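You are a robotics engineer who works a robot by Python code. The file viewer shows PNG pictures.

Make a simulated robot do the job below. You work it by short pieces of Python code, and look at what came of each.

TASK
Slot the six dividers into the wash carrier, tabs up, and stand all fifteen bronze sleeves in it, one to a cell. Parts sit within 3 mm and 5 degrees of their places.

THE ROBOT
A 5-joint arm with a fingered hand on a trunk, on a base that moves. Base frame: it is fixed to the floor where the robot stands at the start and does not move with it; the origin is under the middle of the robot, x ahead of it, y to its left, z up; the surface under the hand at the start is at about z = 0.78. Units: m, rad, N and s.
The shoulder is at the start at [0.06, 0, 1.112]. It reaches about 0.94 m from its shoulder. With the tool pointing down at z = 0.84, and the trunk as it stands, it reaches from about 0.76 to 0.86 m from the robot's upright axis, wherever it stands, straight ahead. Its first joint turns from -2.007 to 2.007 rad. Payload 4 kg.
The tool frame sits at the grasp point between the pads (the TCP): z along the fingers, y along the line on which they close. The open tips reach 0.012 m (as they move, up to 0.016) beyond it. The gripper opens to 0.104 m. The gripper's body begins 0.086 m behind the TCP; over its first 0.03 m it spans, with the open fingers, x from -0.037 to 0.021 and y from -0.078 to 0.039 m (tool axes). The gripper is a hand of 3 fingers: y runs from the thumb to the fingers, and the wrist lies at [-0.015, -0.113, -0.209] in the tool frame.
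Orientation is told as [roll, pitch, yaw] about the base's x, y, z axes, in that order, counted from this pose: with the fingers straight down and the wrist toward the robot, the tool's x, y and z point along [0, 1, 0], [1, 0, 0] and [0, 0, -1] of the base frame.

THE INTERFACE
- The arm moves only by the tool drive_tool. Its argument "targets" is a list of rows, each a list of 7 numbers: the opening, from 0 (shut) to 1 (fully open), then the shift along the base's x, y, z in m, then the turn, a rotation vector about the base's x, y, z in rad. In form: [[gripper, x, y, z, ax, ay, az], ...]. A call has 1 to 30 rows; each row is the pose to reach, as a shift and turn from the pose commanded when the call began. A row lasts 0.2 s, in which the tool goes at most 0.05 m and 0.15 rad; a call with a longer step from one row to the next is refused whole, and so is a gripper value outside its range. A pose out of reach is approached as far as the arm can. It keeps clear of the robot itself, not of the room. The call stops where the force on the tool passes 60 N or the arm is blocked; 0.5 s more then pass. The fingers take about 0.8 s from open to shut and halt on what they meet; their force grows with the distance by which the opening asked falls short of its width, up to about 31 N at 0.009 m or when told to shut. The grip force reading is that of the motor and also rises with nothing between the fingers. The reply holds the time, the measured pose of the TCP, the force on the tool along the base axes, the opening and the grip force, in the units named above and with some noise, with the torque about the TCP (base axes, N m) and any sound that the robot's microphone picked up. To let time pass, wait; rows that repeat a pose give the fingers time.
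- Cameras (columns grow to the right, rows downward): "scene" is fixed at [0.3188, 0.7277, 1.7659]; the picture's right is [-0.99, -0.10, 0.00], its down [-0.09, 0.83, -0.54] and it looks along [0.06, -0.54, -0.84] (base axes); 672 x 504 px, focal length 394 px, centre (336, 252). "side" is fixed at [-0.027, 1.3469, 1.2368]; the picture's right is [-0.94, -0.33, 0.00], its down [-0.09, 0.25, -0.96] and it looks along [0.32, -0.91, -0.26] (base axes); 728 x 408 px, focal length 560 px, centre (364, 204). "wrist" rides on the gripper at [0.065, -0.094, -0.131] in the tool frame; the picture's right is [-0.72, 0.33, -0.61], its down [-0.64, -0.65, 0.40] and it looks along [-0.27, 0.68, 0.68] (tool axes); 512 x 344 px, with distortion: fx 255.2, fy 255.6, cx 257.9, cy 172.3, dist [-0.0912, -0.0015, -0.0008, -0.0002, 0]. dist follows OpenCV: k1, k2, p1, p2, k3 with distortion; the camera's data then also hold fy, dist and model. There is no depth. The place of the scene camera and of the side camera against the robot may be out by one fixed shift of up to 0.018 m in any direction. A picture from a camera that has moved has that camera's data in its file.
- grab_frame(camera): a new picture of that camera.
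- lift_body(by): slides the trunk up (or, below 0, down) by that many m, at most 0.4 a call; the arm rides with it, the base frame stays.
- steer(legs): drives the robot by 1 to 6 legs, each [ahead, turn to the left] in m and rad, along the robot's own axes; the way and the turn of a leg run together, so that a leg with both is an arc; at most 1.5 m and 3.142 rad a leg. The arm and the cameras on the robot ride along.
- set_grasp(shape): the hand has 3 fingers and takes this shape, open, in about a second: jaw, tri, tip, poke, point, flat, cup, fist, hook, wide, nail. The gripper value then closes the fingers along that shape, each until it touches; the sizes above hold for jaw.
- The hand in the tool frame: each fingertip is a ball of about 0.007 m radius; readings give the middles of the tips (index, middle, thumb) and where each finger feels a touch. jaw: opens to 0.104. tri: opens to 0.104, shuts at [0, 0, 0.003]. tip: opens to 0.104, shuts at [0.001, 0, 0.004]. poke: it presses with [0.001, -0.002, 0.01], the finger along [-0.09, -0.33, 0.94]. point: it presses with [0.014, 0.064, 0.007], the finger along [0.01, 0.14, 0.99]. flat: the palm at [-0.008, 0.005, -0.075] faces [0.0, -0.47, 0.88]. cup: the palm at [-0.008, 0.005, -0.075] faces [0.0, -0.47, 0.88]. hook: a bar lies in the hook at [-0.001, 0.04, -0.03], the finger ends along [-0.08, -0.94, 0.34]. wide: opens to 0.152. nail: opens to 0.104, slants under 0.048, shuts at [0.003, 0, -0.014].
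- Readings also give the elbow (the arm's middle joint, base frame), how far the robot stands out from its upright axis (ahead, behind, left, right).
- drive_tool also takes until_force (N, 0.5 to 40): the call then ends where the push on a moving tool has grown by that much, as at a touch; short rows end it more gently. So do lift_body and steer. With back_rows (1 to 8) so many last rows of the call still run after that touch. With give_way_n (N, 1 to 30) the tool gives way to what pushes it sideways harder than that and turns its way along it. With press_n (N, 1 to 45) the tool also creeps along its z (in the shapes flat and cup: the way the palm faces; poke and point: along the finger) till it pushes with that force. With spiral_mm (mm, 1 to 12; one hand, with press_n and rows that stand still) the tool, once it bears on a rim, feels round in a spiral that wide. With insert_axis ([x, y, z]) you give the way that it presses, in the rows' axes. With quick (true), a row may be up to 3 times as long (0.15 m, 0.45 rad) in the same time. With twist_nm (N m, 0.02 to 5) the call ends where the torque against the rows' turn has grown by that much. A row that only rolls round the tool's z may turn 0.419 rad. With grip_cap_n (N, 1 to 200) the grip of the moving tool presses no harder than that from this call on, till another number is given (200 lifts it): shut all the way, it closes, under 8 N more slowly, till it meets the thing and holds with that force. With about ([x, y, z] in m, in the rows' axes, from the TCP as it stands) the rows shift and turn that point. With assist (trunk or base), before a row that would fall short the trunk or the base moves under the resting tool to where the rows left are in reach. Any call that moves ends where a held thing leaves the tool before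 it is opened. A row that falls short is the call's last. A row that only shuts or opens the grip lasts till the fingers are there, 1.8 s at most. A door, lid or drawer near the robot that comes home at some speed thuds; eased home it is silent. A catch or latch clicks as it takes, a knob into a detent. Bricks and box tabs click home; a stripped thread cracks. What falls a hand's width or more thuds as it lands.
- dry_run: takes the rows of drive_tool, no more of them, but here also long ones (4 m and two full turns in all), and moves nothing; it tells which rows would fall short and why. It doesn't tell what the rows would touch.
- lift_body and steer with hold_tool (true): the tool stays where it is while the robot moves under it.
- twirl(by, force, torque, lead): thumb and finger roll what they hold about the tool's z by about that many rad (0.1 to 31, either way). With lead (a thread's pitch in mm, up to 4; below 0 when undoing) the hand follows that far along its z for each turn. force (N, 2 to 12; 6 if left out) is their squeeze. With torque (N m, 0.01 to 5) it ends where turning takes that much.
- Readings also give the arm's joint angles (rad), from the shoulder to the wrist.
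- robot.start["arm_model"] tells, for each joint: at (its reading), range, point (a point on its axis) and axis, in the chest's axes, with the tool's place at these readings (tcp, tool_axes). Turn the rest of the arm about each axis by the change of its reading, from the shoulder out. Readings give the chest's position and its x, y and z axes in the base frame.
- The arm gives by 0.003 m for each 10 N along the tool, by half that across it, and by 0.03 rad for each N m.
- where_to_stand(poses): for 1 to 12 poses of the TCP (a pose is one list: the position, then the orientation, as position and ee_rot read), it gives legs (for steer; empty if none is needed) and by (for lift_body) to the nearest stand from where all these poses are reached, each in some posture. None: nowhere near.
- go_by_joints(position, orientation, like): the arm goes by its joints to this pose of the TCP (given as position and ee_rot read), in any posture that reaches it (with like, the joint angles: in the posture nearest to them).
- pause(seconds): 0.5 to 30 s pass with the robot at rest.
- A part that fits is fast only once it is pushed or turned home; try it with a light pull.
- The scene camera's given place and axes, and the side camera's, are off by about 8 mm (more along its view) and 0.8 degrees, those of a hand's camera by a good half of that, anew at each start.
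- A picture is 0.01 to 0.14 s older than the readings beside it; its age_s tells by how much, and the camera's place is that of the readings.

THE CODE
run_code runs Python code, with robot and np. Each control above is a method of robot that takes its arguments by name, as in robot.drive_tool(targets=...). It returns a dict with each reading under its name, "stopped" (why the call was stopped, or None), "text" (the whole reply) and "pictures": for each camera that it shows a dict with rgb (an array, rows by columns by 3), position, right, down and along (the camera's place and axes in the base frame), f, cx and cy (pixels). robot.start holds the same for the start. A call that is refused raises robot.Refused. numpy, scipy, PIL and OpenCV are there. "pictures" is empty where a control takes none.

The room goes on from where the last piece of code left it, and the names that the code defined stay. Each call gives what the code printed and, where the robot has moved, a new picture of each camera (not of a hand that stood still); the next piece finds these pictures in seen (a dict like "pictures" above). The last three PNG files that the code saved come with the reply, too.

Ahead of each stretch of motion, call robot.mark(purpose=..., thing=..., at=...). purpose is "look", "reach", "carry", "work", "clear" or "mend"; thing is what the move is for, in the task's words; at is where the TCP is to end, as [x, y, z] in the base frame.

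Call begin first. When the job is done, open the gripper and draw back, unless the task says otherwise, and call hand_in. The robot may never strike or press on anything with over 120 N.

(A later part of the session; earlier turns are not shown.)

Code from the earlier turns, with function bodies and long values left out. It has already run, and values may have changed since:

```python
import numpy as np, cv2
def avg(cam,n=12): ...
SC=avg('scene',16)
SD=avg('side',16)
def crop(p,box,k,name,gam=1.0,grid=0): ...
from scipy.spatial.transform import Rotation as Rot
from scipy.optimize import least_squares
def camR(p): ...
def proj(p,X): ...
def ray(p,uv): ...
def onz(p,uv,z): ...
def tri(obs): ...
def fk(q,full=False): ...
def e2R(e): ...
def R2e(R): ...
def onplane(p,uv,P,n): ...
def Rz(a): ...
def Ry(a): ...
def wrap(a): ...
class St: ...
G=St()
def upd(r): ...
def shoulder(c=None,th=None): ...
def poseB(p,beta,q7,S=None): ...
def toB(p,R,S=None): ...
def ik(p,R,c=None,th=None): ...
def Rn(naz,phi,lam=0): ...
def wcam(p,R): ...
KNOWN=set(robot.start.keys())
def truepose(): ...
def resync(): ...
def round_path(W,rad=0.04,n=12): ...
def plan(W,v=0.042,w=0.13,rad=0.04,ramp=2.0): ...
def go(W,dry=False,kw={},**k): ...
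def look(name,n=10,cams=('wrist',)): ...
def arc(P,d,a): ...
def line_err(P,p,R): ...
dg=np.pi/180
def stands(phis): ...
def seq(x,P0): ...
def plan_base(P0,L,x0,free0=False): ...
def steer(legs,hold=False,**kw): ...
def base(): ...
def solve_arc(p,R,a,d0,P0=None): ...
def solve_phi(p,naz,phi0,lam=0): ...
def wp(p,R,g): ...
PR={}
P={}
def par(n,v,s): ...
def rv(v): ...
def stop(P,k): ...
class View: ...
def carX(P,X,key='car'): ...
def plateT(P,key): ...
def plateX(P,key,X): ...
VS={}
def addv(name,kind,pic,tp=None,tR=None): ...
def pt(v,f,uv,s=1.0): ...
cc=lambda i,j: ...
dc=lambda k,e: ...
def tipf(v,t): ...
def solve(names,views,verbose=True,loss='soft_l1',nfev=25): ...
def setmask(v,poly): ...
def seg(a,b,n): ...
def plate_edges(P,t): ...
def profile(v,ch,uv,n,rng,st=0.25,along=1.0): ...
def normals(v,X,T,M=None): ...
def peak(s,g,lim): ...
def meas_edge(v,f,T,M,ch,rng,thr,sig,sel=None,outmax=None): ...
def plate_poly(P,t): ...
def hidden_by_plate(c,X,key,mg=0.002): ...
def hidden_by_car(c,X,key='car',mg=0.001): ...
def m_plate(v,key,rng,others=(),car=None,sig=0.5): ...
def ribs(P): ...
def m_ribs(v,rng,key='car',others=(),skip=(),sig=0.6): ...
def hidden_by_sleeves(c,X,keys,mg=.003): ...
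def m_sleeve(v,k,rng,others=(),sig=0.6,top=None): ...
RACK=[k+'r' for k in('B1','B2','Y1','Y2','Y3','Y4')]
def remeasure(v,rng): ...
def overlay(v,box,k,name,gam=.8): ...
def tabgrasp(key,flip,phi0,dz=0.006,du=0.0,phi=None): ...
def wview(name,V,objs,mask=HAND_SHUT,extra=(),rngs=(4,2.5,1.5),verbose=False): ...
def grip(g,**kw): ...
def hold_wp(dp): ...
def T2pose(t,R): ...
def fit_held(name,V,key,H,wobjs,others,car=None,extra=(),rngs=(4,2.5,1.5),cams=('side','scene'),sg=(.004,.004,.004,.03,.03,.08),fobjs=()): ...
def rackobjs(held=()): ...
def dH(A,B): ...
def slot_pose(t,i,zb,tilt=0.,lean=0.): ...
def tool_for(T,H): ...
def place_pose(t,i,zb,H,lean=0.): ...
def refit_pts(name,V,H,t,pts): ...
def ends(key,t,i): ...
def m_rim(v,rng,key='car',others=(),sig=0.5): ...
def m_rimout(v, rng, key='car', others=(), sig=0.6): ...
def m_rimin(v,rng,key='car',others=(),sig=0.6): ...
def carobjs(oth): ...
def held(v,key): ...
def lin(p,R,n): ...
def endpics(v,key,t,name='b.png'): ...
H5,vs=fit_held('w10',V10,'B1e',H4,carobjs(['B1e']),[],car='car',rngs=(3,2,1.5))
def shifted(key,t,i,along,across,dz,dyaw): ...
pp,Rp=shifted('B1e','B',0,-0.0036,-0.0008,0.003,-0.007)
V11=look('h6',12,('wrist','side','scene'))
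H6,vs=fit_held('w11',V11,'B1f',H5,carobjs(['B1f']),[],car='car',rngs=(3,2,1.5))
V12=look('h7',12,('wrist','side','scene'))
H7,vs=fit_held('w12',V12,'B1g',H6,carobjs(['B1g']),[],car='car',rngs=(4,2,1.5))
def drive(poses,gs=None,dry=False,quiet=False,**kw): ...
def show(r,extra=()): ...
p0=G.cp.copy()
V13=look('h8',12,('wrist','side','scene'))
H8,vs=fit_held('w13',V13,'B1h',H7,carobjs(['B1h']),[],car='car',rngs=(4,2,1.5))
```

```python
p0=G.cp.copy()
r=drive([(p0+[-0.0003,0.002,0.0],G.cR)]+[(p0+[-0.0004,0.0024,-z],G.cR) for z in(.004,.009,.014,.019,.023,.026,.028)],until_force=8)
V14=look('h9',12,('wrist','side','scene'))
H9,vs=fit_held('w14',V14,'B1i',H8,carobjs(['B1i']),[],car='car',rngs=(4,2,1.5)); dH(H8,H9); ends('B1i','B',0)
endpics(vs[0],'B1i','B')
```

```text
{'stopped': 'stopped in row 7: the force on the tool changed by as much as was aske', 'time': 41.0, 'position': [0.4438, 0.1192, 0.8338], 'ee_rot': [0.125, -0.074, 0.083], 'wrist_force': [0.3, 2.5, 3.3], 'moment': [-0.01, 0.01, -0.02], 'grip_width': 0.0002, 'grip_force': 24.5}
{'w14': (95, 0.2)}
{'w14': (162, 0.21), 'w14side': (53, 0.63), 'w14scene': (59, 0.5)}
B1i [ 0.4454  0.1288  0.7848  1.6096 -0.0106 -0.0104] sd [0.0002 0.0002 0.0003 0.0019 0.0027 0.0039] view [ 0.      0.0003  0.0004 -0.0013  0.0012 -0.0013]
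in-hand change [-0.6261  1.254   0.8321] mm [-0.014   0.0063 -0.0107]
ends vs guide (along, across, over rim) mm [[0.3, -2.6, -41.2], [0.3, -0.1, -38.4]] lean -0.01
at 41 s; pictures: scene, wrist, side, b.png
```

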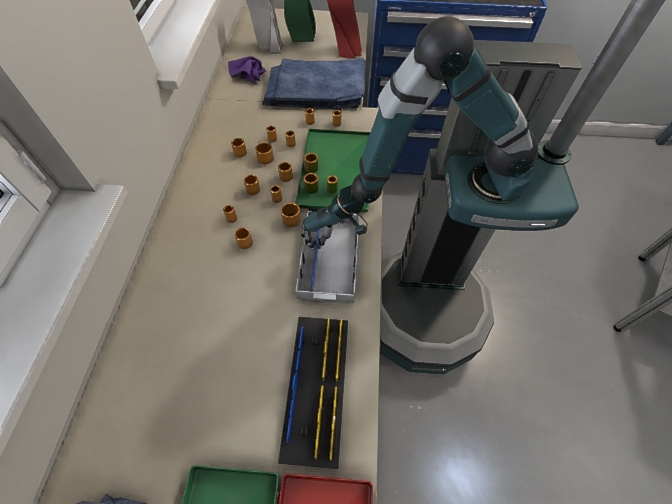

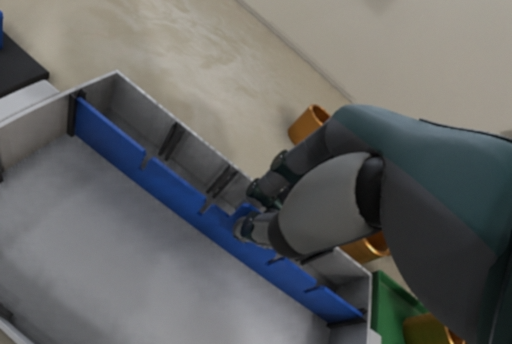

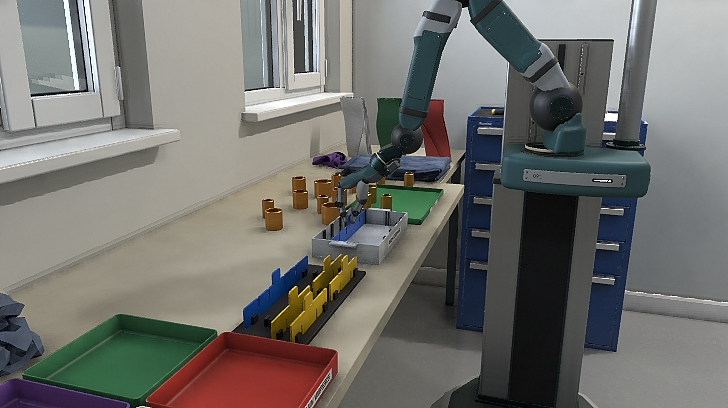

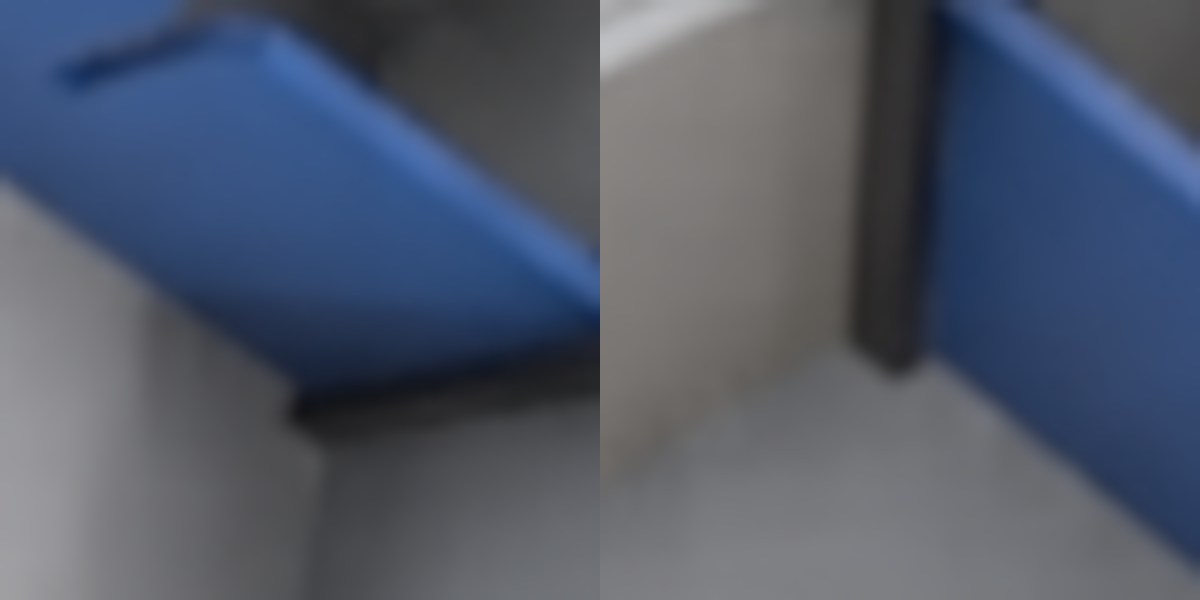

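```python
pg,Rg,_=tabgrasp('B2r',1,0,phi=10*dg); print(pg,R2e(Rg))
t,R=plateT(P,'B2r'); H0=(Rg.T@(t-pg),Rg.T@R)
pp,Rp=tool_for(slot_pose('B',1,0.835),H0); print(pp,R2e(Rp))
for a1,a2 in [(0.0,-0.2),(0.05,-0.3),(0.05,-0.4),(0.1,-0.4)]:
    d1,P1=solve_arc(pg,Rg,a1,0.4); d2,P2=solve_arc(pp,Rp,a2,-0.4,P1)
    print(ik(pg+[0,0,.07],Rg,np.r_[P1[:2],1.112],P1[2]),ik(pp,Rp,np.r_[P2[:2],1.112],P2[2]))
```

```text
[0.443  0.4991 0.8377] [ 0.1745  0.     -3.1115]
[0.3825 0.1164 0.8861] [ 0.1747 -0.0046  0.0296]
arc 0.412 0.0 -> [-0.0211  0.342 ] 92.4 err,r,J1 [-0.      0.5981  1.3557] mid x -0.013
arc -0.4206 -0.2 -> [-0.0456 -0.0772] 80.9 err,r,J1 [0.     0.3159 1.1572] mid x -0.023
(array([ 1.3557,  0.908 ,  1.2978,  1.6015, -2.8566]), np.float64(0.5980974727690407), np.float64(-1.9908823857503478e-11)) (array([ 1.1572,  0.3914,  2.4147, -0.3347,  0.2837]), np.float64(0.3167549061121871), np.float64(4.548840553984122e-11))
arc 0.4093 0.05 -> [-0.0312  0.3388] 95.2 err,r,J1 [0.     0.6116 1.4057] mid x -0.015
arc -0.4195 -0.3 -> [-0.0556 -0.0785] 78.0 err,r,J1 [-0.      0.3232  1.1072] mid x -0.028
(array([ 1.4057,  0.948 ,  1.22  ,  1.6393, -2.8566]), np.float64(0.611639264357816), np.float64(2.674463004258831e-11)) (array([ 1.1072,  0.4027,  2.3913, -0.3226,  0.2837]), np.float64(0.32401331782092935), np.float64(-7.745785271209129e-11))
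arc 0.4093 0.05 -> [-0.0312  0.3388] 95.2 err,r,J1 [0.     0.6116 1.4057] mid x -0.015
arc -0.4251 -0.4 -> [-0.0769 -0.081 ] 72.3 err,r,J1 [0.     0.3392 1.0072] mid x -0.033
(array([ 1.4057,  0.948 ,  1.22  ,  1.6393, -2.8566]), np.float64(0.611639264357816), np.float64(2.674463004258831e-11)) (array([ 1.0072,  0.4279,  2.3392, -0.2957,  0.2837]), np.float64(0.3399796536779996), np.float64(8.796628450411668e-11))
arc 0.4072 0.1 -> [-0.0412  0.3357] 98.1 err,r,J1 [-0.      0.6251  1.4557] mid x -0.018
arc -0.4188 -0.4 -> [-0.0655 -0.0796] 75.2 err,r,J1 [-0.      0.3304  1.0572] mid x -0.033
(array([ 1.4557,  0.9906,  1.137 ,  1.6797, -2.8566]), np.float64(0.6250513453797958), np.float64(-1.1808586648739962e-11)) (array([ 1.0572,  0.414 ,  2.368 , -0.3105,  0.2837]), np.float64(0.33119023173556983), np.float64(-6.349279097175156e-11))
at 41 s; pictures: none, as the robot has not moved
```

```python
d1,P1=solve_arc(pg,Rg,0.03,0.4)
def to_now(p,R,P1):
    M=Rz(G.th-P1[2]); return np.r_[G.c[:2],0]+M@(p-np.r_[P1[:2],0]),M@R
ph,Rh=to_now(pg+[0,0,0.06],Rg,P1); print(ph)
G.cp,G.cR=vs[0].tool(P)
robot.mark(purpose='clear',thing='blue divider',at=list(map(float,G.cp+[0,0,0.07])))
r=grip(0.14)
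w0_=hold_wp([0,0,0.07]); wend=wp(ph,Rh,0.14); mid=(np.array(w0_)+wend)/2; mid[2]=0.925
robot.mark(purpose='reach',thing='blue divider',at=list(map(float,pg+[0,0,0.06])))
go([w0_,mid,wend],dry=True,w=0.145,rad=0.02)
r=go([w0_,mid,wend],w=0.145,rad=0.02)
r=steer([[d1,0.03]])
V15=look('r2',12,('wrist','side','scene'))
v=wview('w15',V15,rackobjs(),rngs=(6,3,1.5)); print(P['vw15'],v.tool(P)[0],R2e(v.tool(P)[1]))
overlay(v,(0,80,420,344),3,'a.png'); crop(V15['side'],(300,190,420,275),9,'b.png')
```

```text
arc 0.4103 0.03 -> [-0.0271  0.34  ] 94.1 err,r,J1 [-0.      0.6062  1.3857] mid x -0.014
[0.4707 0.0753 0.8977]
{'stopped': None, 'time': 42.6, 'position': [0.4418, 0.1196, 0.8339], 'ee_rot': [0.129, -0.072, 0.084], 'wrist_force': [0.1, 0.1, 0.0], 'moment': [-0.02, 0.0, 0.01], 'grip_width': 0.0164, 'grip_force': 0.0, 'fingertips': [[0.0062, 0.0143, 0.004], [-0.0117, 0.0152, 0.0031], [0.0002, -0.0168, 0.0029]]}
{'mean force': [-0.09, 0.52, 0.68]}
26 rows; qmin [ 1.3186  0.3853  1.2526 -0.465  -2.8562] qmax [1.3849 0.9478 2.345  1.607  0.1856]
every row is in reach
fingertips at the last pose, as now bent (base frame): [[0.457, 0.07, 0.894], [0.456, 0.087, 0.892], [0.487, 0.076, 0.894]]
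{'stopped': None, 'time': 48.4, 'position': [0.47, 0.0768, 0.8974], 'ee_rot': [0.181, 0.002, 3.142], 'wrist_force': [0.2, 1.0, -0.5], 'moment': [-0.01, -0.04, -0.03], 'grip_width': 0.0164, 'grip_force': 0.1}
{'stopped': None, 'time': 51.1, 'position': [0.4476, 0.4928, 0.8974], 'ee_rot': [0.182, 0.003, -3.129], 'wrist_force': [-0.4, 0.5, 0.3], 'moment': [-0.03, 0.01, -0.02], 'grip_width': 0.0164, 'grip_force': 0.0, 'robot x, y, heading': [-0.0226, 0.3357, 1.632], 'chest position': [-0.0228, 0.3381, 1.113], 'joint angles': [1.379, 0.942, 0.0, 1.262, 0.0, 1.6, -2.843]}
planned [-0.0269  0.3399  1.642 ] got [-0.0228  0.3381  1.113 ] 1.6283306756574853
{'w15': (155, 0.37)}
[-0.      0.0001  0.0003  0.0009 -0.0003 -0.0016] [0.4501 0.4917 0.897 ] [ 0.1806  0.004  -3.1283]
at 51 s; pictures: scene, wrist, side, a.png, b.png
```

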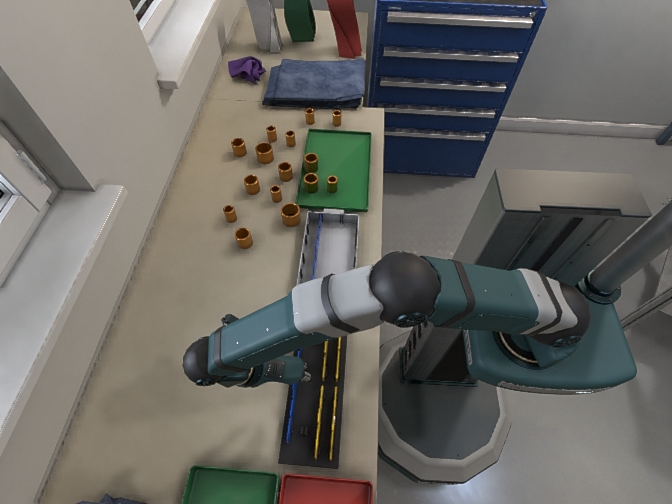

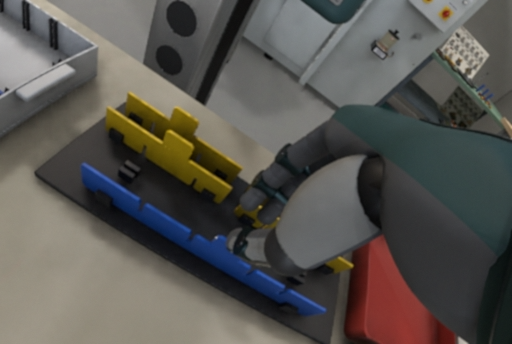

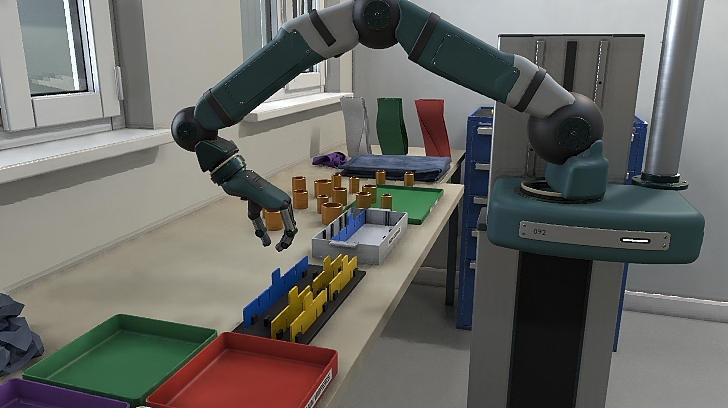

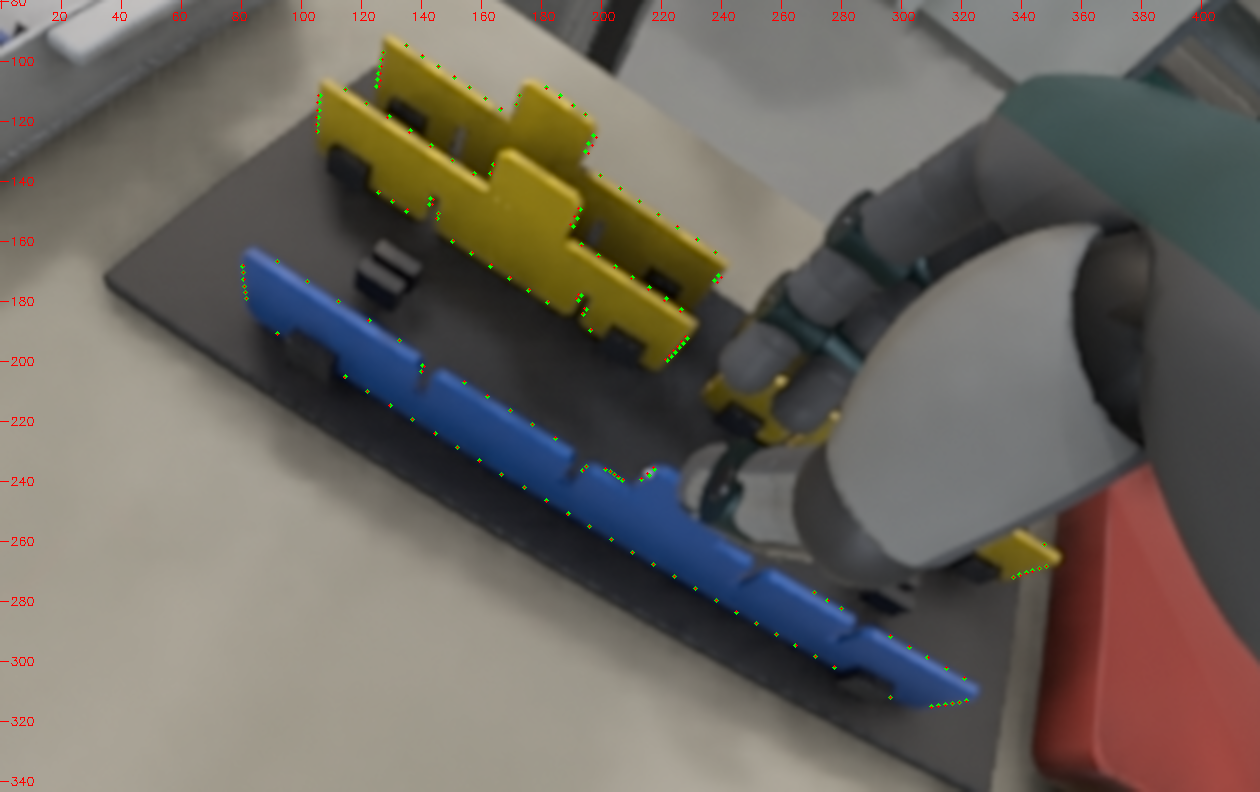

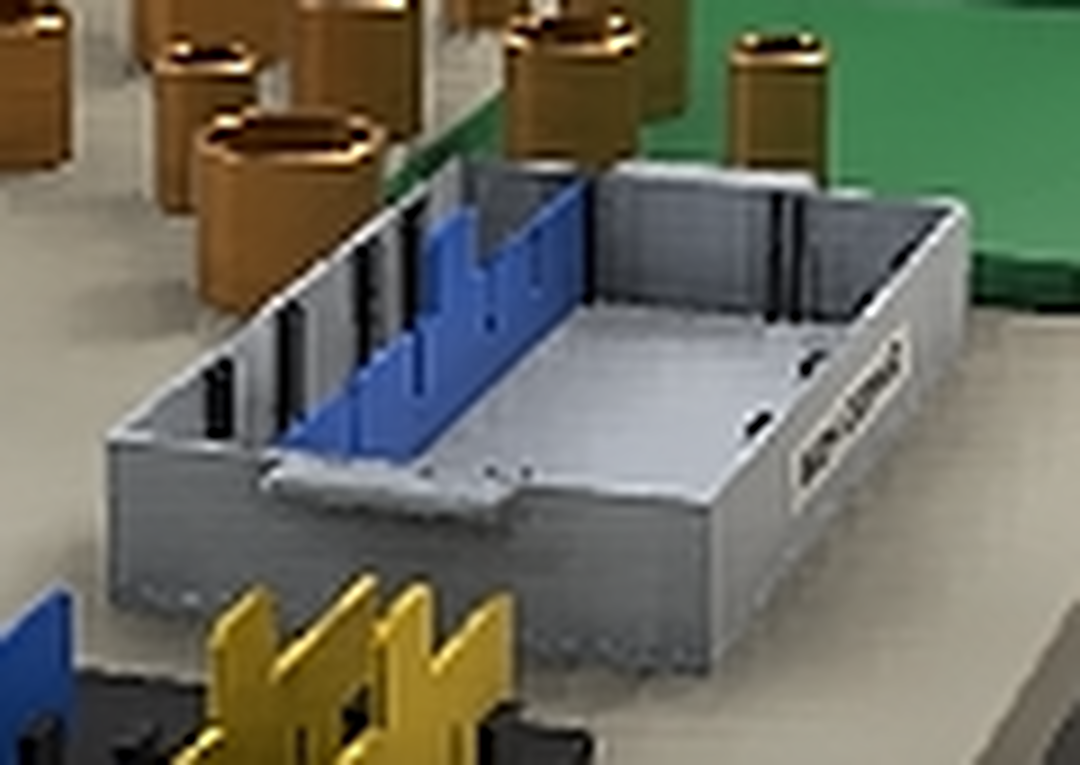

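```python
CAL=['sc','sd','w0','w1','w2','w3','w4','w5','w6','w6side','w6scene','w7','w7side','w7scene','w8','w8side','w8scene','w9','w9side','w9scene','w15']
def used_params(views):
    used=set()
    class Rec(dict):
        def __getitem__(s,k): used.add(k); return dict.__getitem__(s,k)
    Q=Rec(P)
    for v in views:
        v.cam(Q)
        for f,*_ in v.pts+v.meas: f(Q)
    return [k for k in P if k in used]
def globalBA(names,nfev=3):
    vv=[VS[n] for n in names]; solve(used_params(vv),vv,loss='cauchy',nfev=nfev,verbose=False)
    for k in ('he','car','ztop','cdim','gx','gy','B','Y','Ys','zt'): print(k,P[k])
PR['Ys']=(PR['Ys'][0],np.array([.002,.002]))
globalBA(CAL)
def check_car(V,key='car2',oth=(),cams=('side','scene')):
    par(key,P['car'],[.005,.005,.03]); vs=[]
    for c in cams:
        u=addv('chk'+c,c,V[c]); u.objs=[lambda v,g:m_rim(v,g,key,oth),lambda v,g:m_ribs(v,g,key,oth)]; vs.append(u)
    for g in(1.5,1):
        for u in vs: remeasure(u,g)
        solve([key],vs,loss='cauchy',nfev=5,verbose=g==1)
    return P[key].copy()
par('B1s',T2pose(*slot_pose('B',0,0.784)),[.001,.001,.003,.005,.01,.03])
c0=check_car({'side':SD,'scene':SC}); c1=check_car(V15,oth=['B1s']); print('carrier moved',c1-c0)
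G.cp,G.cR=VS['w15'].tool(P)
pg,Rg,phi=tabgrasp('B2r',1,0.17,dz=0.005); print(pg,phi/dg,ik(pg,Rg))
robot.mark(purpose='reach',thing='blue divider',at=list(map(float,pg)))
r=go([wp(pg+[0,0,.03],Rg,0.14),wp(pg,Rg,0.14)],v=0.02,rad=0.015,kw=dict(until_force=8))
V16=look('g2',10)
v=wview('w16',V16,rackobjs()); tp,tR=v.tool(P); print(P['vw16'],tp,R2e(tR))
def tabin(key,tp,tR):
    L,H,T,tc,tw,th=P[key[0]]; print('tab top corners in tool',((plateX(P,key,[[tc-tw/2,0,H+th],[tc+tw/2,0,H+th]])-tp)@tR*1000).round(1).tolist(), G.r['fingertips'])
tabin('B2r',tp,tR)
```

```text
he [-0.0046  0.0008  0.0032  0.0008  0.0016 -0.0096]
car [0.4065 0.1274 0.03  ]
ztop [0.8248]
cdim [0.1535 0.2678 0.04  ]
gx [ 0.0377 -0.0252]
gy [-0.0831 -0.044   0.0198  0.0707]
B [ 0.2623  0.0347  0.004  -0.0117  0.0291  0.0225]
Y [0.1486 0.0348 0.0039 0.006  0.0295 0.0222]
Ys [ 0.037  -0.0253]
zt [0.7802]
{'chkside': (78, 0.23), 'chkscene': (109, 0.3)}
{'chkside': (65, 0.26), 'chkscene': (86, 0.29)}
carrier moved [-0.0001  0.0001  0.0007]
[0.4431 0.4991 0.8387] 10.309155762364474 (array([ 1.3648,  1.0479,  1.2516,  1.509 , -2.8481]), np.float64(0.6062480784550027), np.float64(6.592547879609107e-14))
{'stopped': None, 'time': 53.9, 'position': [0.4415, 0.501, 0.8382], 'ee_rot': [0.183, 0.002, -3.112], 'wrist_force': [0.5, 0.5, -0.2], 'moment': [-0.01, 0.0, 0.02], 'grip_width': 0.0164, 'grip_force': 0.1}
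{'w16': (136, 0.22)}
[ 0.0006  0.0007 -0.0005 -0.0002  0.0003  0.0001] [0.4436 0.499  0.839 ] [ 0.1827  0.0021 -3.1094]
tab top corners in tool [[-15.0, -0.5, -7.6], [13.6, -0.4, -2.3]] [[0.0062, 0.0143, 0.004], [-0.0117, 0.0152, 0.0031], [0.0002, -0.0168, 0.0029]]
at 54 s; pictures: scene, wrist, side
```

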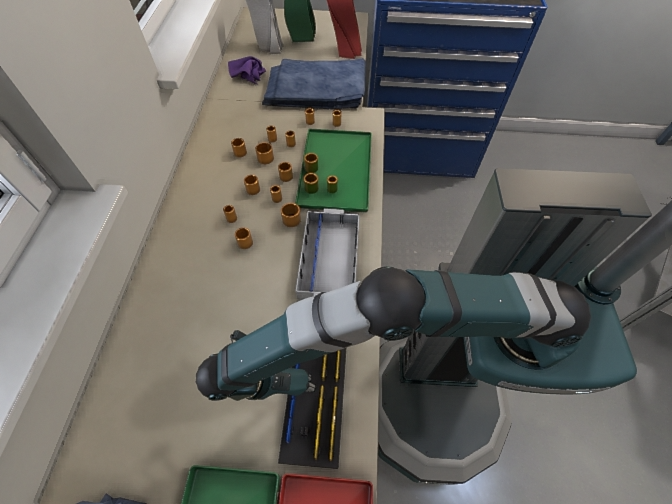

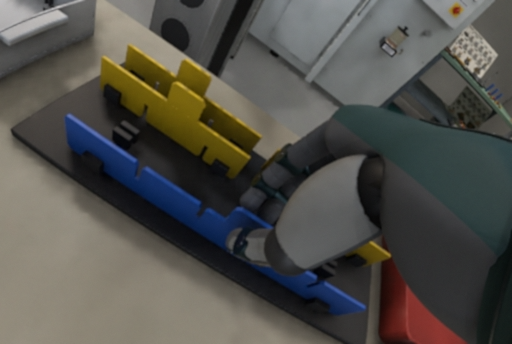

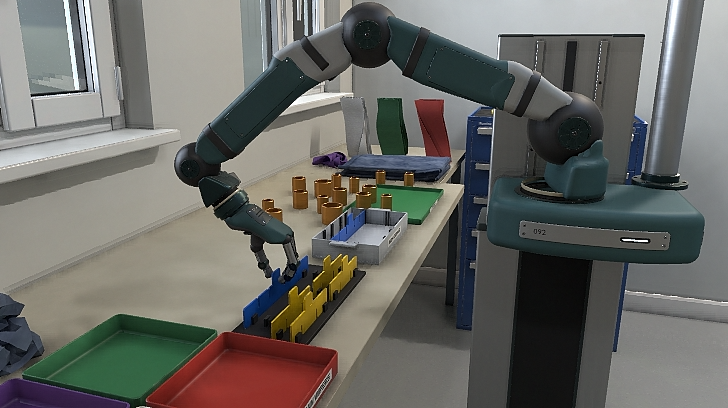

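```python
G.cp,G.cR=tp,tR
t,R=plateT(P,'B2r'); H0=(tR.T@(t-tp),tR.T@R)
r=grip(0.0,grip_cap_n=31)
RACK.remove('B2r')
pp,Rp=tool_for(slot_pose('B',1,0.872),H0)
d2,P2=solve_arc(pp,Rp,-0.35,-0.42)
ph,Rh=to_now(pp,Rp,P2); print(ph)
def lowest(W,H,t,**k):
    Pz,_=plan(W,**k); L=P[t][0]; C=np.array([[-L/2,0,0],[L/2,0,0]])@H[1].T+H[0]
    print('plate lowest z per row',[round(float((p+C@R.T)[:,2].min()),3) for p,R in Pz])
w0_=hold_wp([0,0,0.085]); wend=wp(ph,Rh,0.); mid=(np.array(w0_)+wend)/2; mid[2]=0.955
lowest([hold_wp([0,0,0.02]),w0_,mid,wend],H0,'B',rad=0.015)
robot.mark(purpose='carry',thing='blue divider',at=list(map(float,pp)))
r=drive([(G.cp+[0,0,z],G.cR) for z in (0.005,0.014,0.028)]+ (lambda s:s)([]),quiet=True) if False else None
Pz,gs=plan([w0_,mid,wend],rad=0.02,w=0.135)
p0=G.cp.copy(); Pz=[(p0+[0,0,0.005],G.cR)]+Pz; print(len(Pz),[round(p[2],3) for p,_ in Pz[:6]])
r=drive(Pz,0.0); print(r['fingertips'])
V17=look('h10',12,('wrist','side','scene'))
```

```text
{'stopped': None, 'time': 55.2, 'position': [0.4414, 0.5009, 0.8384], 'ee_rot': [0.183, 0.002, -3.112], 'wrist_force': [-0.4, 0.9, -0.4], 'moment': [0.07, -0.06, -0.09], 'grip_width': 0.0, 'grip_force': 30.4, 'fingertips': [[0.0062, 0.005, 0.0038], [-0.0112, 0.0063, 0.0036], [-0.0001, -0.007, 0.0024]]}
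{'mean force': [0.0, -0.11, 0.23], 'touch': [[0.0065, 0.0012, 0.0042], [-0.0108, 0.0012, 0.0029], [0.0008, -0.002, 0.0036]]}
arc -0.4297 -0.35 -> [-0.0731 -0.0869] 73.2 err,r,J1 [-0.      0.3379  1.0099] mid x -0.029
[0.335  0.6848 0.9244]
plate lowest z per row [0.807, 0.849, 0.867, 0.866, 0.865, 0.867, 0.871, 0.877, 0.885, 0.894, 0.903, 0.903, 0.898, 0.891, 0.883, 0.874, 0.866, 0.859, 0.853, 0.849, 0.847, 0.847, 0.849, 0.853, 0.859, 0.867, 0.872]
27 [np.float64(0.844), np.float64(0.86), np.float64(0.901), np.float64(0.924), np.float64(0.929), np.float64(0.932)]
{'stopped': None, 'time': 61.1, 'position': [0.3324, 0.6851, 0.9233], 'ee_rot': [0.187, -0.004, 0.384], 'wrist_force': [0.1, -0.2, -0.1], 'moment': [-0.02, 0.0, 0.01], 'grip_width': 0.0, 'grip_force': 30.8}
[[0.0059, 0.0048, 0.0041], [-0.0099, 0.006, 0.0027], [-0.0002, -0.0059, 0.0024]]
at 61 s; pictures: scene, wrist, side
```

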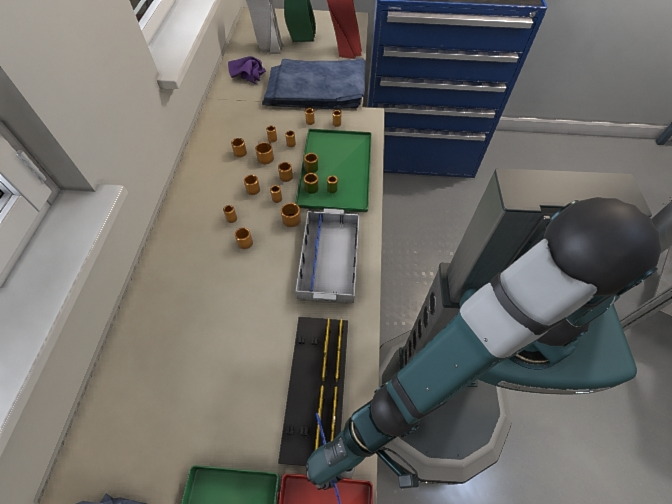

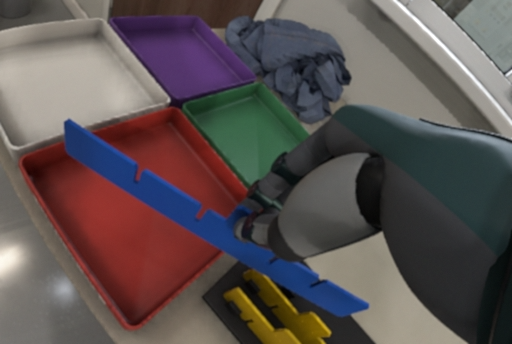

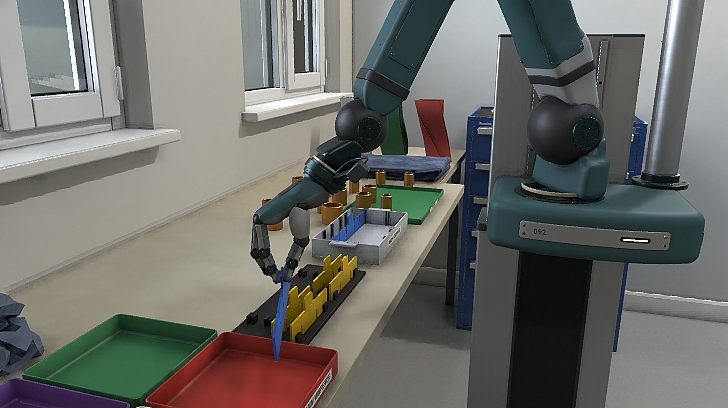

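```python
L,H,T,tc,tw,th=P['B']
Hg=refit_pts('w17',V17,H0,'B',[([L/2,0,H],(67.5,119)),([-L/2,0,H],(368,305.5)),([tc+tw/2,0,H+th],(241,208.5))])
H1,vs=fit_held('w17',V17,'B2a',Hg,rackobjs(['B2a']),RACK,rngs=(5,3,1.5)); dH(H0,H1)
overlay(vs[0],(0,80,420,344),3,'a.png')
G.cp,G.cR=vs[0].tool(P)
pp,Rp=tool_for(slot_pose('B',1,0.835),H1); print(pp,R2e(Rp))
d2,P2=solve_arc(pp,Rp,-0.35,-0.42); print(ik(pp,Rp,np.r_[P2[:2],1.112],P2[2]))
```

```text
{'w17': (6, 0.05)}
{'w17': (35, 0.28)}
{'w17': (109, 0.18), 'w17side': (56, 0.28), 'w17scene': (28, 0.46)}
B2a [0.3272 0.6926 0.8713 1.9642 0.0235 0.0577] sd [0.0002 0.0003 0.0005 0.001  0.0026 0.0031] view [-0.0004  0.     -0.0008  0.0005  0.0002 -0.002 ]
in-hand change [-1.3384 -2.1016 -0.0987] mm [ 0.0615 -0.0252  0.0024]
[0.3809 0.1164 0.8874] [ 0.2079 -0.0611  0.0222]
arc -0.4314 -0.35 -> [-0.0734 -0.0886] 73.2 err,r,J1 [-0.      0.3244  1.0068] mid x -0.029
(array([ 1.0068,  0.428 ,  2.3855, -0.4049,  0.3131]), np.float64(0.3257927189295881), np.float64(-5.5304997081575875e-11))
at 61 s; pictures: a.png
```

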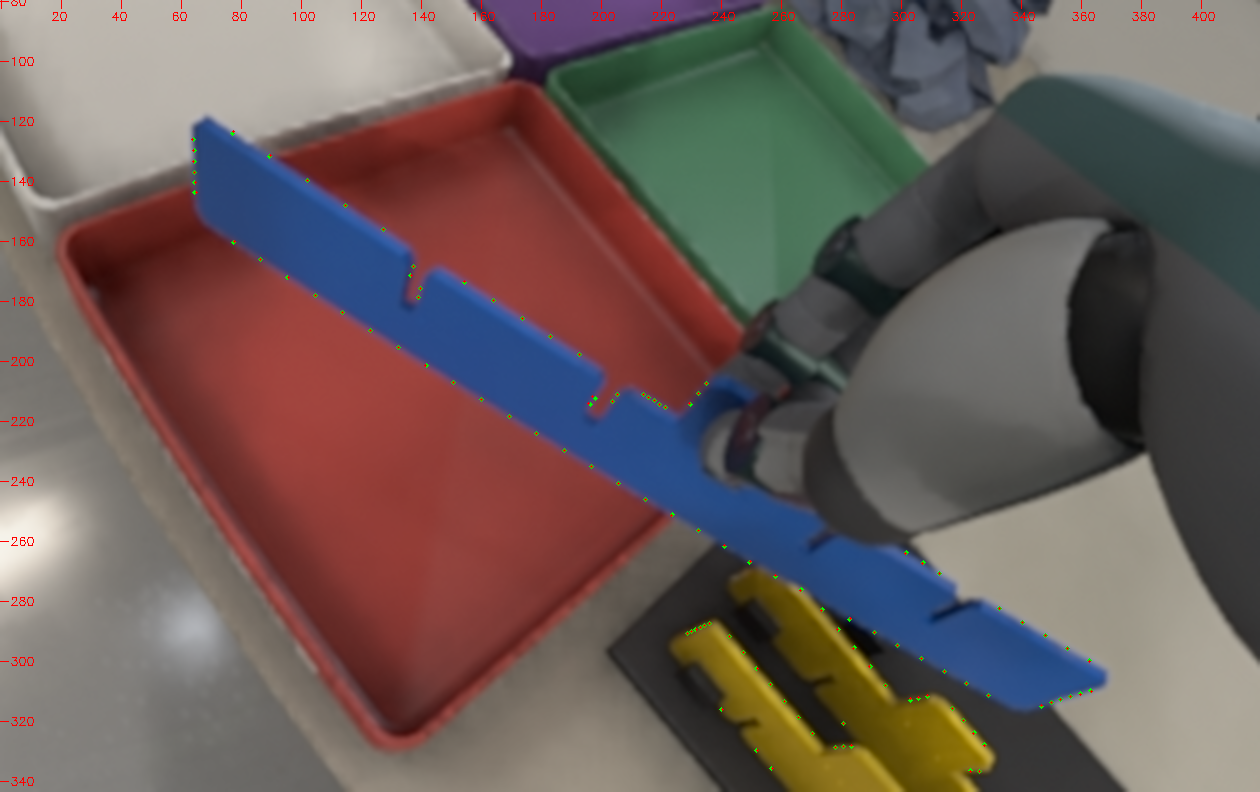

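```python
d2,P2=solve_arc(pp,Rp,-0.36,-0.42)
robot.mark(purpose='carry',thing='blue divider',at=list(map(float,pp)))
r=steer([[d2,-0.36]],until_force=15); print(r['fingertips'])
V18=look('h11',12,('wrist','side','scene'))
INCAR=['B1s']
H2,vs=fit_held('w18',V18,'B2b',H1,carobjs(['B2b']+INCAR),INCAR,car='car',rngs=(6,3,1.5)); dH(H1,H2); ends('B2b','B',1)
G.cp,G.cR=vs[0].tool(P); print(place_pose('B',1,0.83,H2)[2])
overlay(vs[0],(0,80,420,344),3,'a.png')
```

```text
arc -0.4321 -0.36 -> [-0.0756 -0.0889] 72.6 err,r,J1 [0.     0.3261 0.9968] mid x -0.03
{'stopped': None, 'time': 70.0, 'position': [0.38, 0.1215, 0.9244], 'ee_rot': [0.187, -0.003, 0.044], 'wrist_force': [0.0, -0.6, -0.7], 'moment': [0.01, 0.02, -0.02], 'grip_width': 0.0, 'grip_force': 31.4, 'robot x, y, heading': [-0.0737, -0.0888, 1.288], 'chest position': [-0.0702, -0.0871, 1.1114], 'joint angles': [1.004, 0.309, 0.0, 2.353, 0.0, -0.192, 0.302]}
planned [-0.0756 -0.0889  1.2679] got [-0.0702 -0.0871  1.1114] 1.2880462088553473
[[0.0059, 0.0048, 0.0041], [-0.0099, 0.006, 0.0027], [-0.0002, -0.0059, 0.0024]]
{'w18': (142, 0.31)}
{'w18': (192, 0.31), 'w18side': (70, 0.32), 'w18scene': (64, 0.3)}
B2b [0.3766 0.1305 0.8722 1.6229 0.02   0.0598] sd [0.0001 0.0002 0.0002 0.0013 0.0026 0.0042] view [-0.0011  0.002   0.0012  0.0002  0.0012 -0.001 ]
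in-hand change [ 0.0721 -0.2367 -1.0779] mm [0.0004 0.0019 0.0011]
ends vs guide (along, across, over rim) mm [[4.0, 1.7, 50.0], [3.9, 7.5, 44.8]] lean 0.06
0.00014278747809895372
at 70 s; pictures: scene, wrist, side, a.png
```

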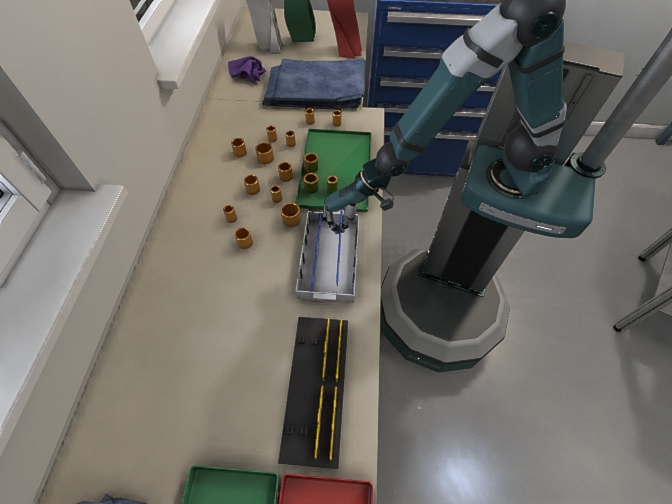

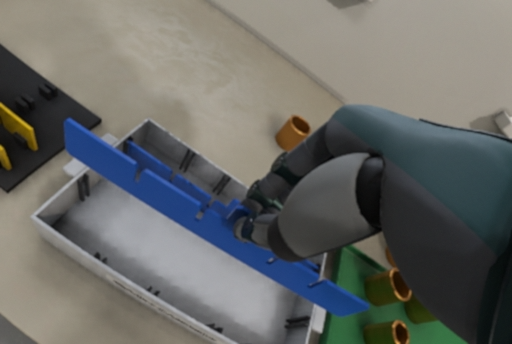

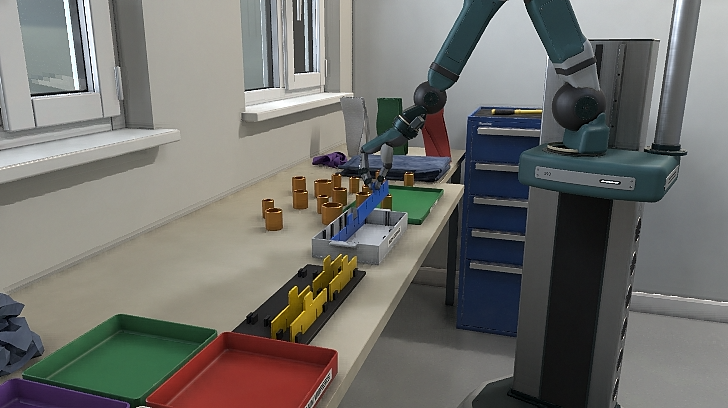

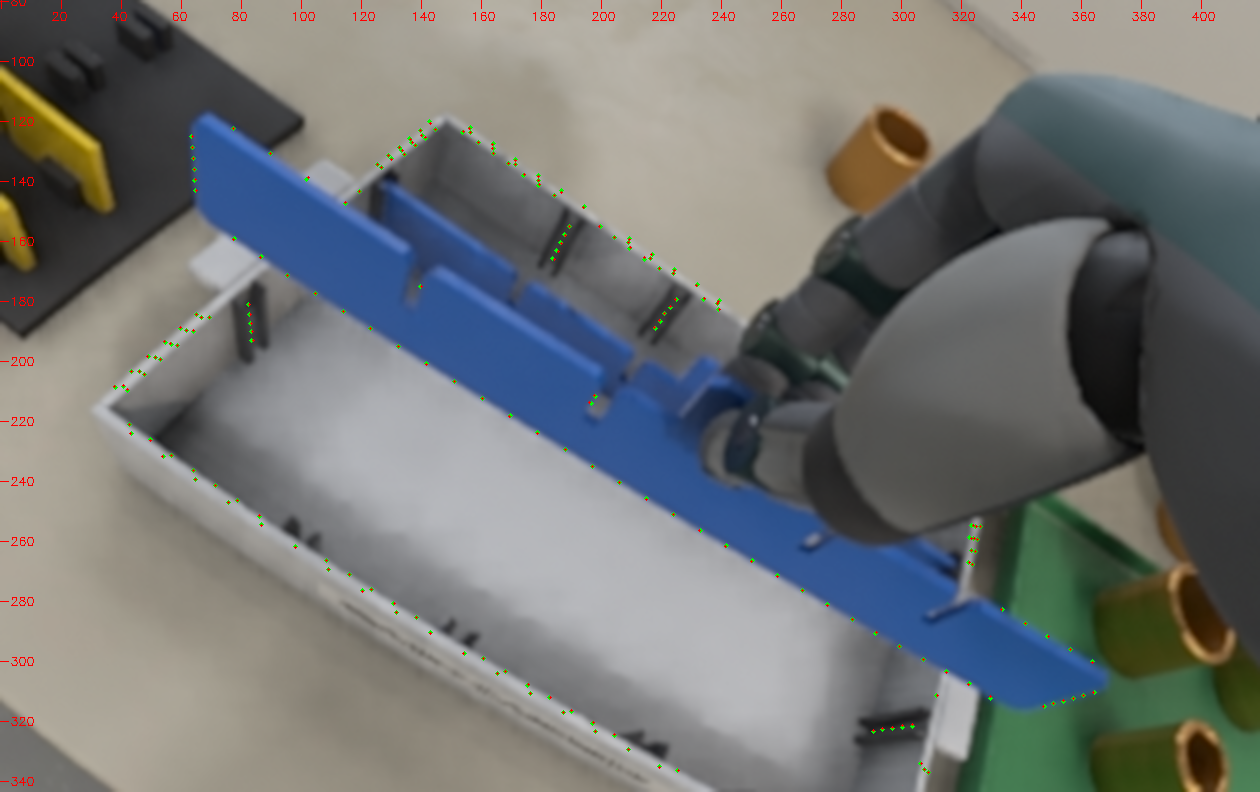

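```python
CNT=[18]
def meas_held(t,i,H,rngs=(3.5,2,1.5),pics=True,cams=('side','scene')):
    CNT[0]+=1; n=CNT[0]; key=t+'h%d'%n
    V=look('m%d'%n,12,('wrist',)+tuple(cams))
    Hn,vs=fit_held('w%d'%n,V,key,H,carobjs([key]+INCAR),INCAR,car='car',rngs=rngs,cams=cams); dH(H,Hn); E=ends(key,t,i)
    G.cp,G.cR=vs[0].tool(P); G.key=key; G.vs=vs; G.V=V
    if pics: overlay(vs[0],(0,80,420,344),3,'a.png'); endpics(vs[0],key,t)
    return Hn,E
def place_at(t,i,dz,H,along=0.,across=0.):
    p,R,tl=place_pose(t,i,P['ztop'][0]+dz,H); T=slot_pose(t,i,0); p=p+T[1]@[along,across,0]; print('tilt',round(tl,4),'move',p-G.cp,Rot.from_matrix(R@G.cR.T).as_rotvec()); return p,R
pp,Rp=place_at('B',1,0.007,H2,0.0004)
r=go([wp(pp+[0,0,0.02],Rp,0),wp(pp,Rp,0)],v=0.018,w=0.05,rad=0.012)
H3,E=meas_held('B',1,H2)
```

```text
tilt 0.0001 move [ 0.0015 -0.0046 -0.0405] [ 0.0223 -0.0589 -0.0215]
{'stopped': None, 'time': 71.8, 'position': [0.3796, 0.1161, 0.8834], 'ee_rot': [0.207, -0.061, 0.023], 'wrist_force': [-0.5, -0.3, -0.4], 'moment': [0.02, 0.01, 0.02], 'grip_width': 0.0, 'grip_force': 31.3}
{'w19': (142, 0.31)}
{'w19': (210, 0.3), 'w19side': (59, 0.22), 'w19scene': (42, 0.62)}
Bh19 [0.3807 0.1265 0.8306 1.597  0.0062 0.0019] sd [0.0001 0.0002 0.0002 0.0013 0.0025 0.0039] view [-0.0013  0.0004 -0.0003 -0.      0.0019 -0.0011]
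in-hand change [0.0587 0.2155 0.8665] mm [-0.0018 -0.0062  0.0026]
ends vs guide (along, across, over rim) mm [[-0.1, 1.0, 6.7], [-0.1, 0.1, 5.0]] lean 0.002
at 72 s; pictures: scene, wrist, side, a.png, b.png
```

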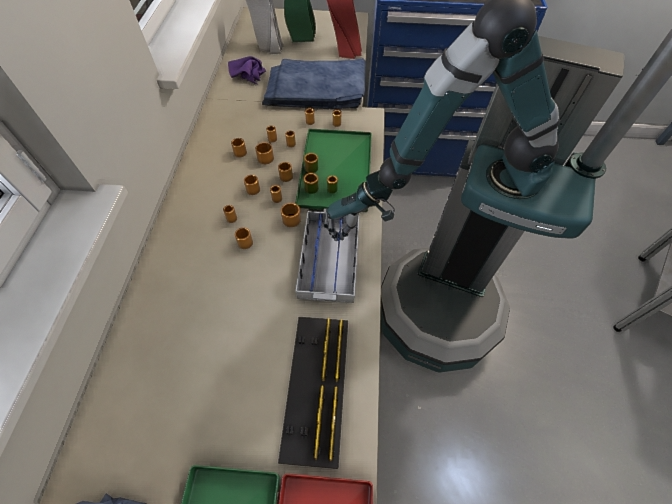

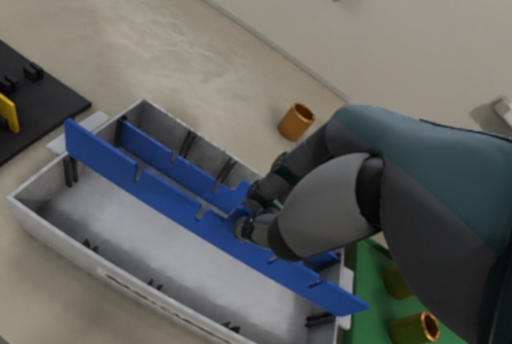

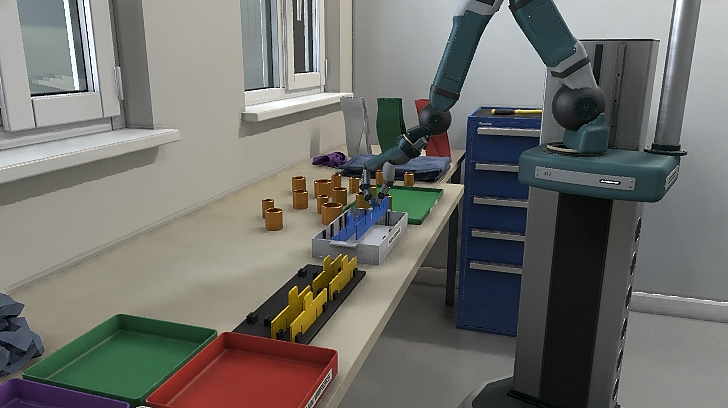

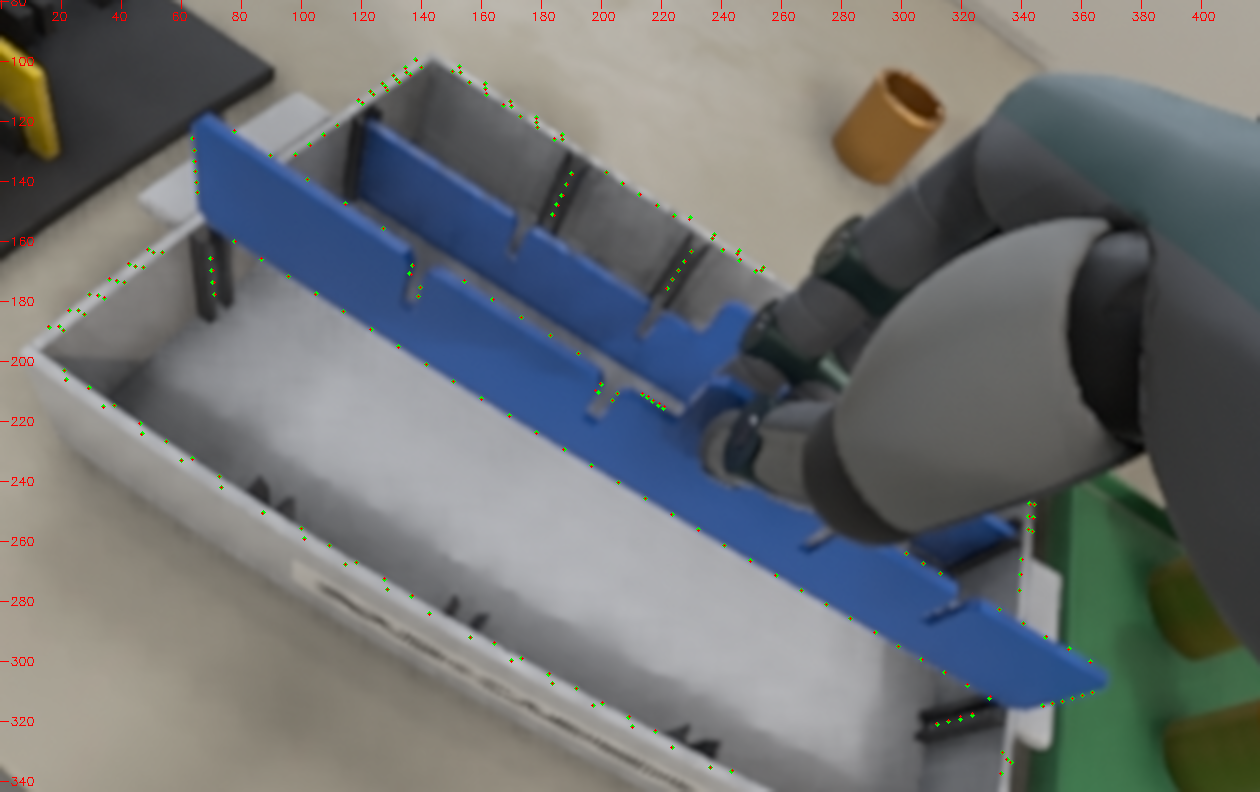

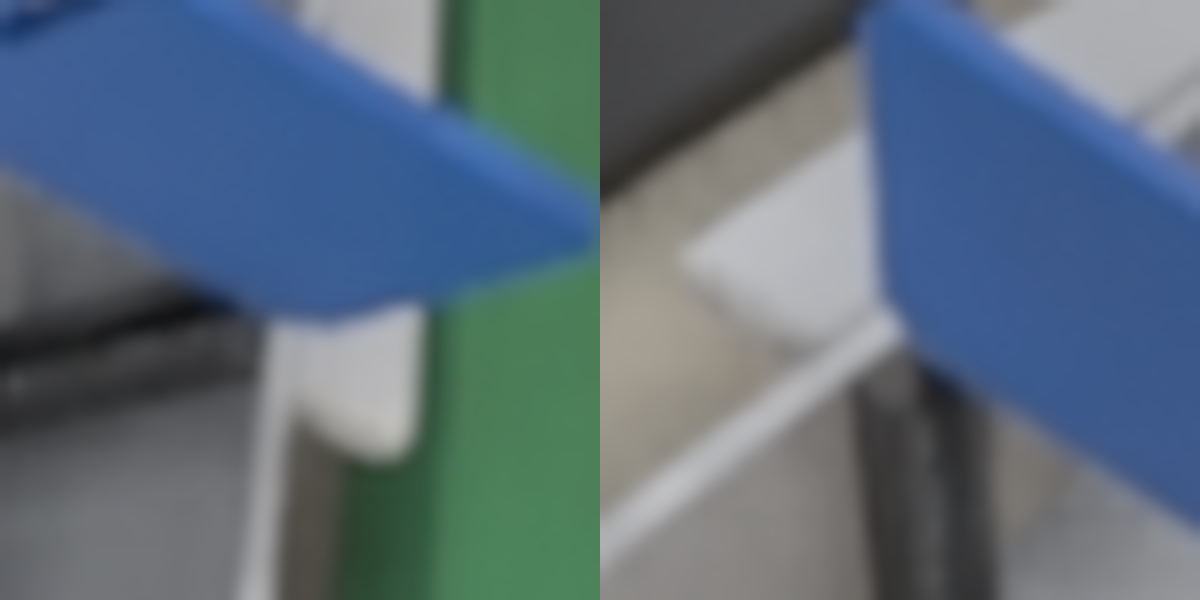

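```python
p0=G.cp.copy(); d=np.array([0.001,0.0004,0])
robot.mark(purpose='work',thing='blue divider',at=list(map(float,G.cp+[0,0,-0.046])))
r=drive([(p0+d+[0,0,-z],G.cR) for z in(.002,.005,.008,.011,.014)],until_force=3.5)
H4,E=meas_held('B',1,H3)
```

```text
{'stopped': None, 'time': 73.3, 'position': [0.3824, 0.1178, 0.8686], 'ee_rot': [0.209, -0.059, 0.023], 'wrist_force': [-0.8, -0.7, -0.9], 'moment': [-0.02, -0.01, 0.0], 'grip_width': 0.0, 'grip_force': 30.9}
{'w20': (139, 0.28)}
{'w20': (207, 0.27), 'w20side': (61, 0.19), 'w20scene': (58, 0.6)}
Bh20 [ 0.3814  0.1271  0.8159  1.599  -0.0076  0.0111] sd [0.0001 0.0002 0.0002 0.0013 0.0024 0.0037] view [-0.0017 -0.0004 -0.0005  0.      0.0034 -0.0013]
in-hand change [-0.2211 -0.2957  0.1305] mm [0.0076 0.0127 0.0016]
ends vs guide (along, across, over rim) mm [[0.5, 0.1, -9.9], [0.5, -0.4, -7.9]] lean 0.011
at 73 s; pictures: scene, wrist, side, a.png, b.png
```

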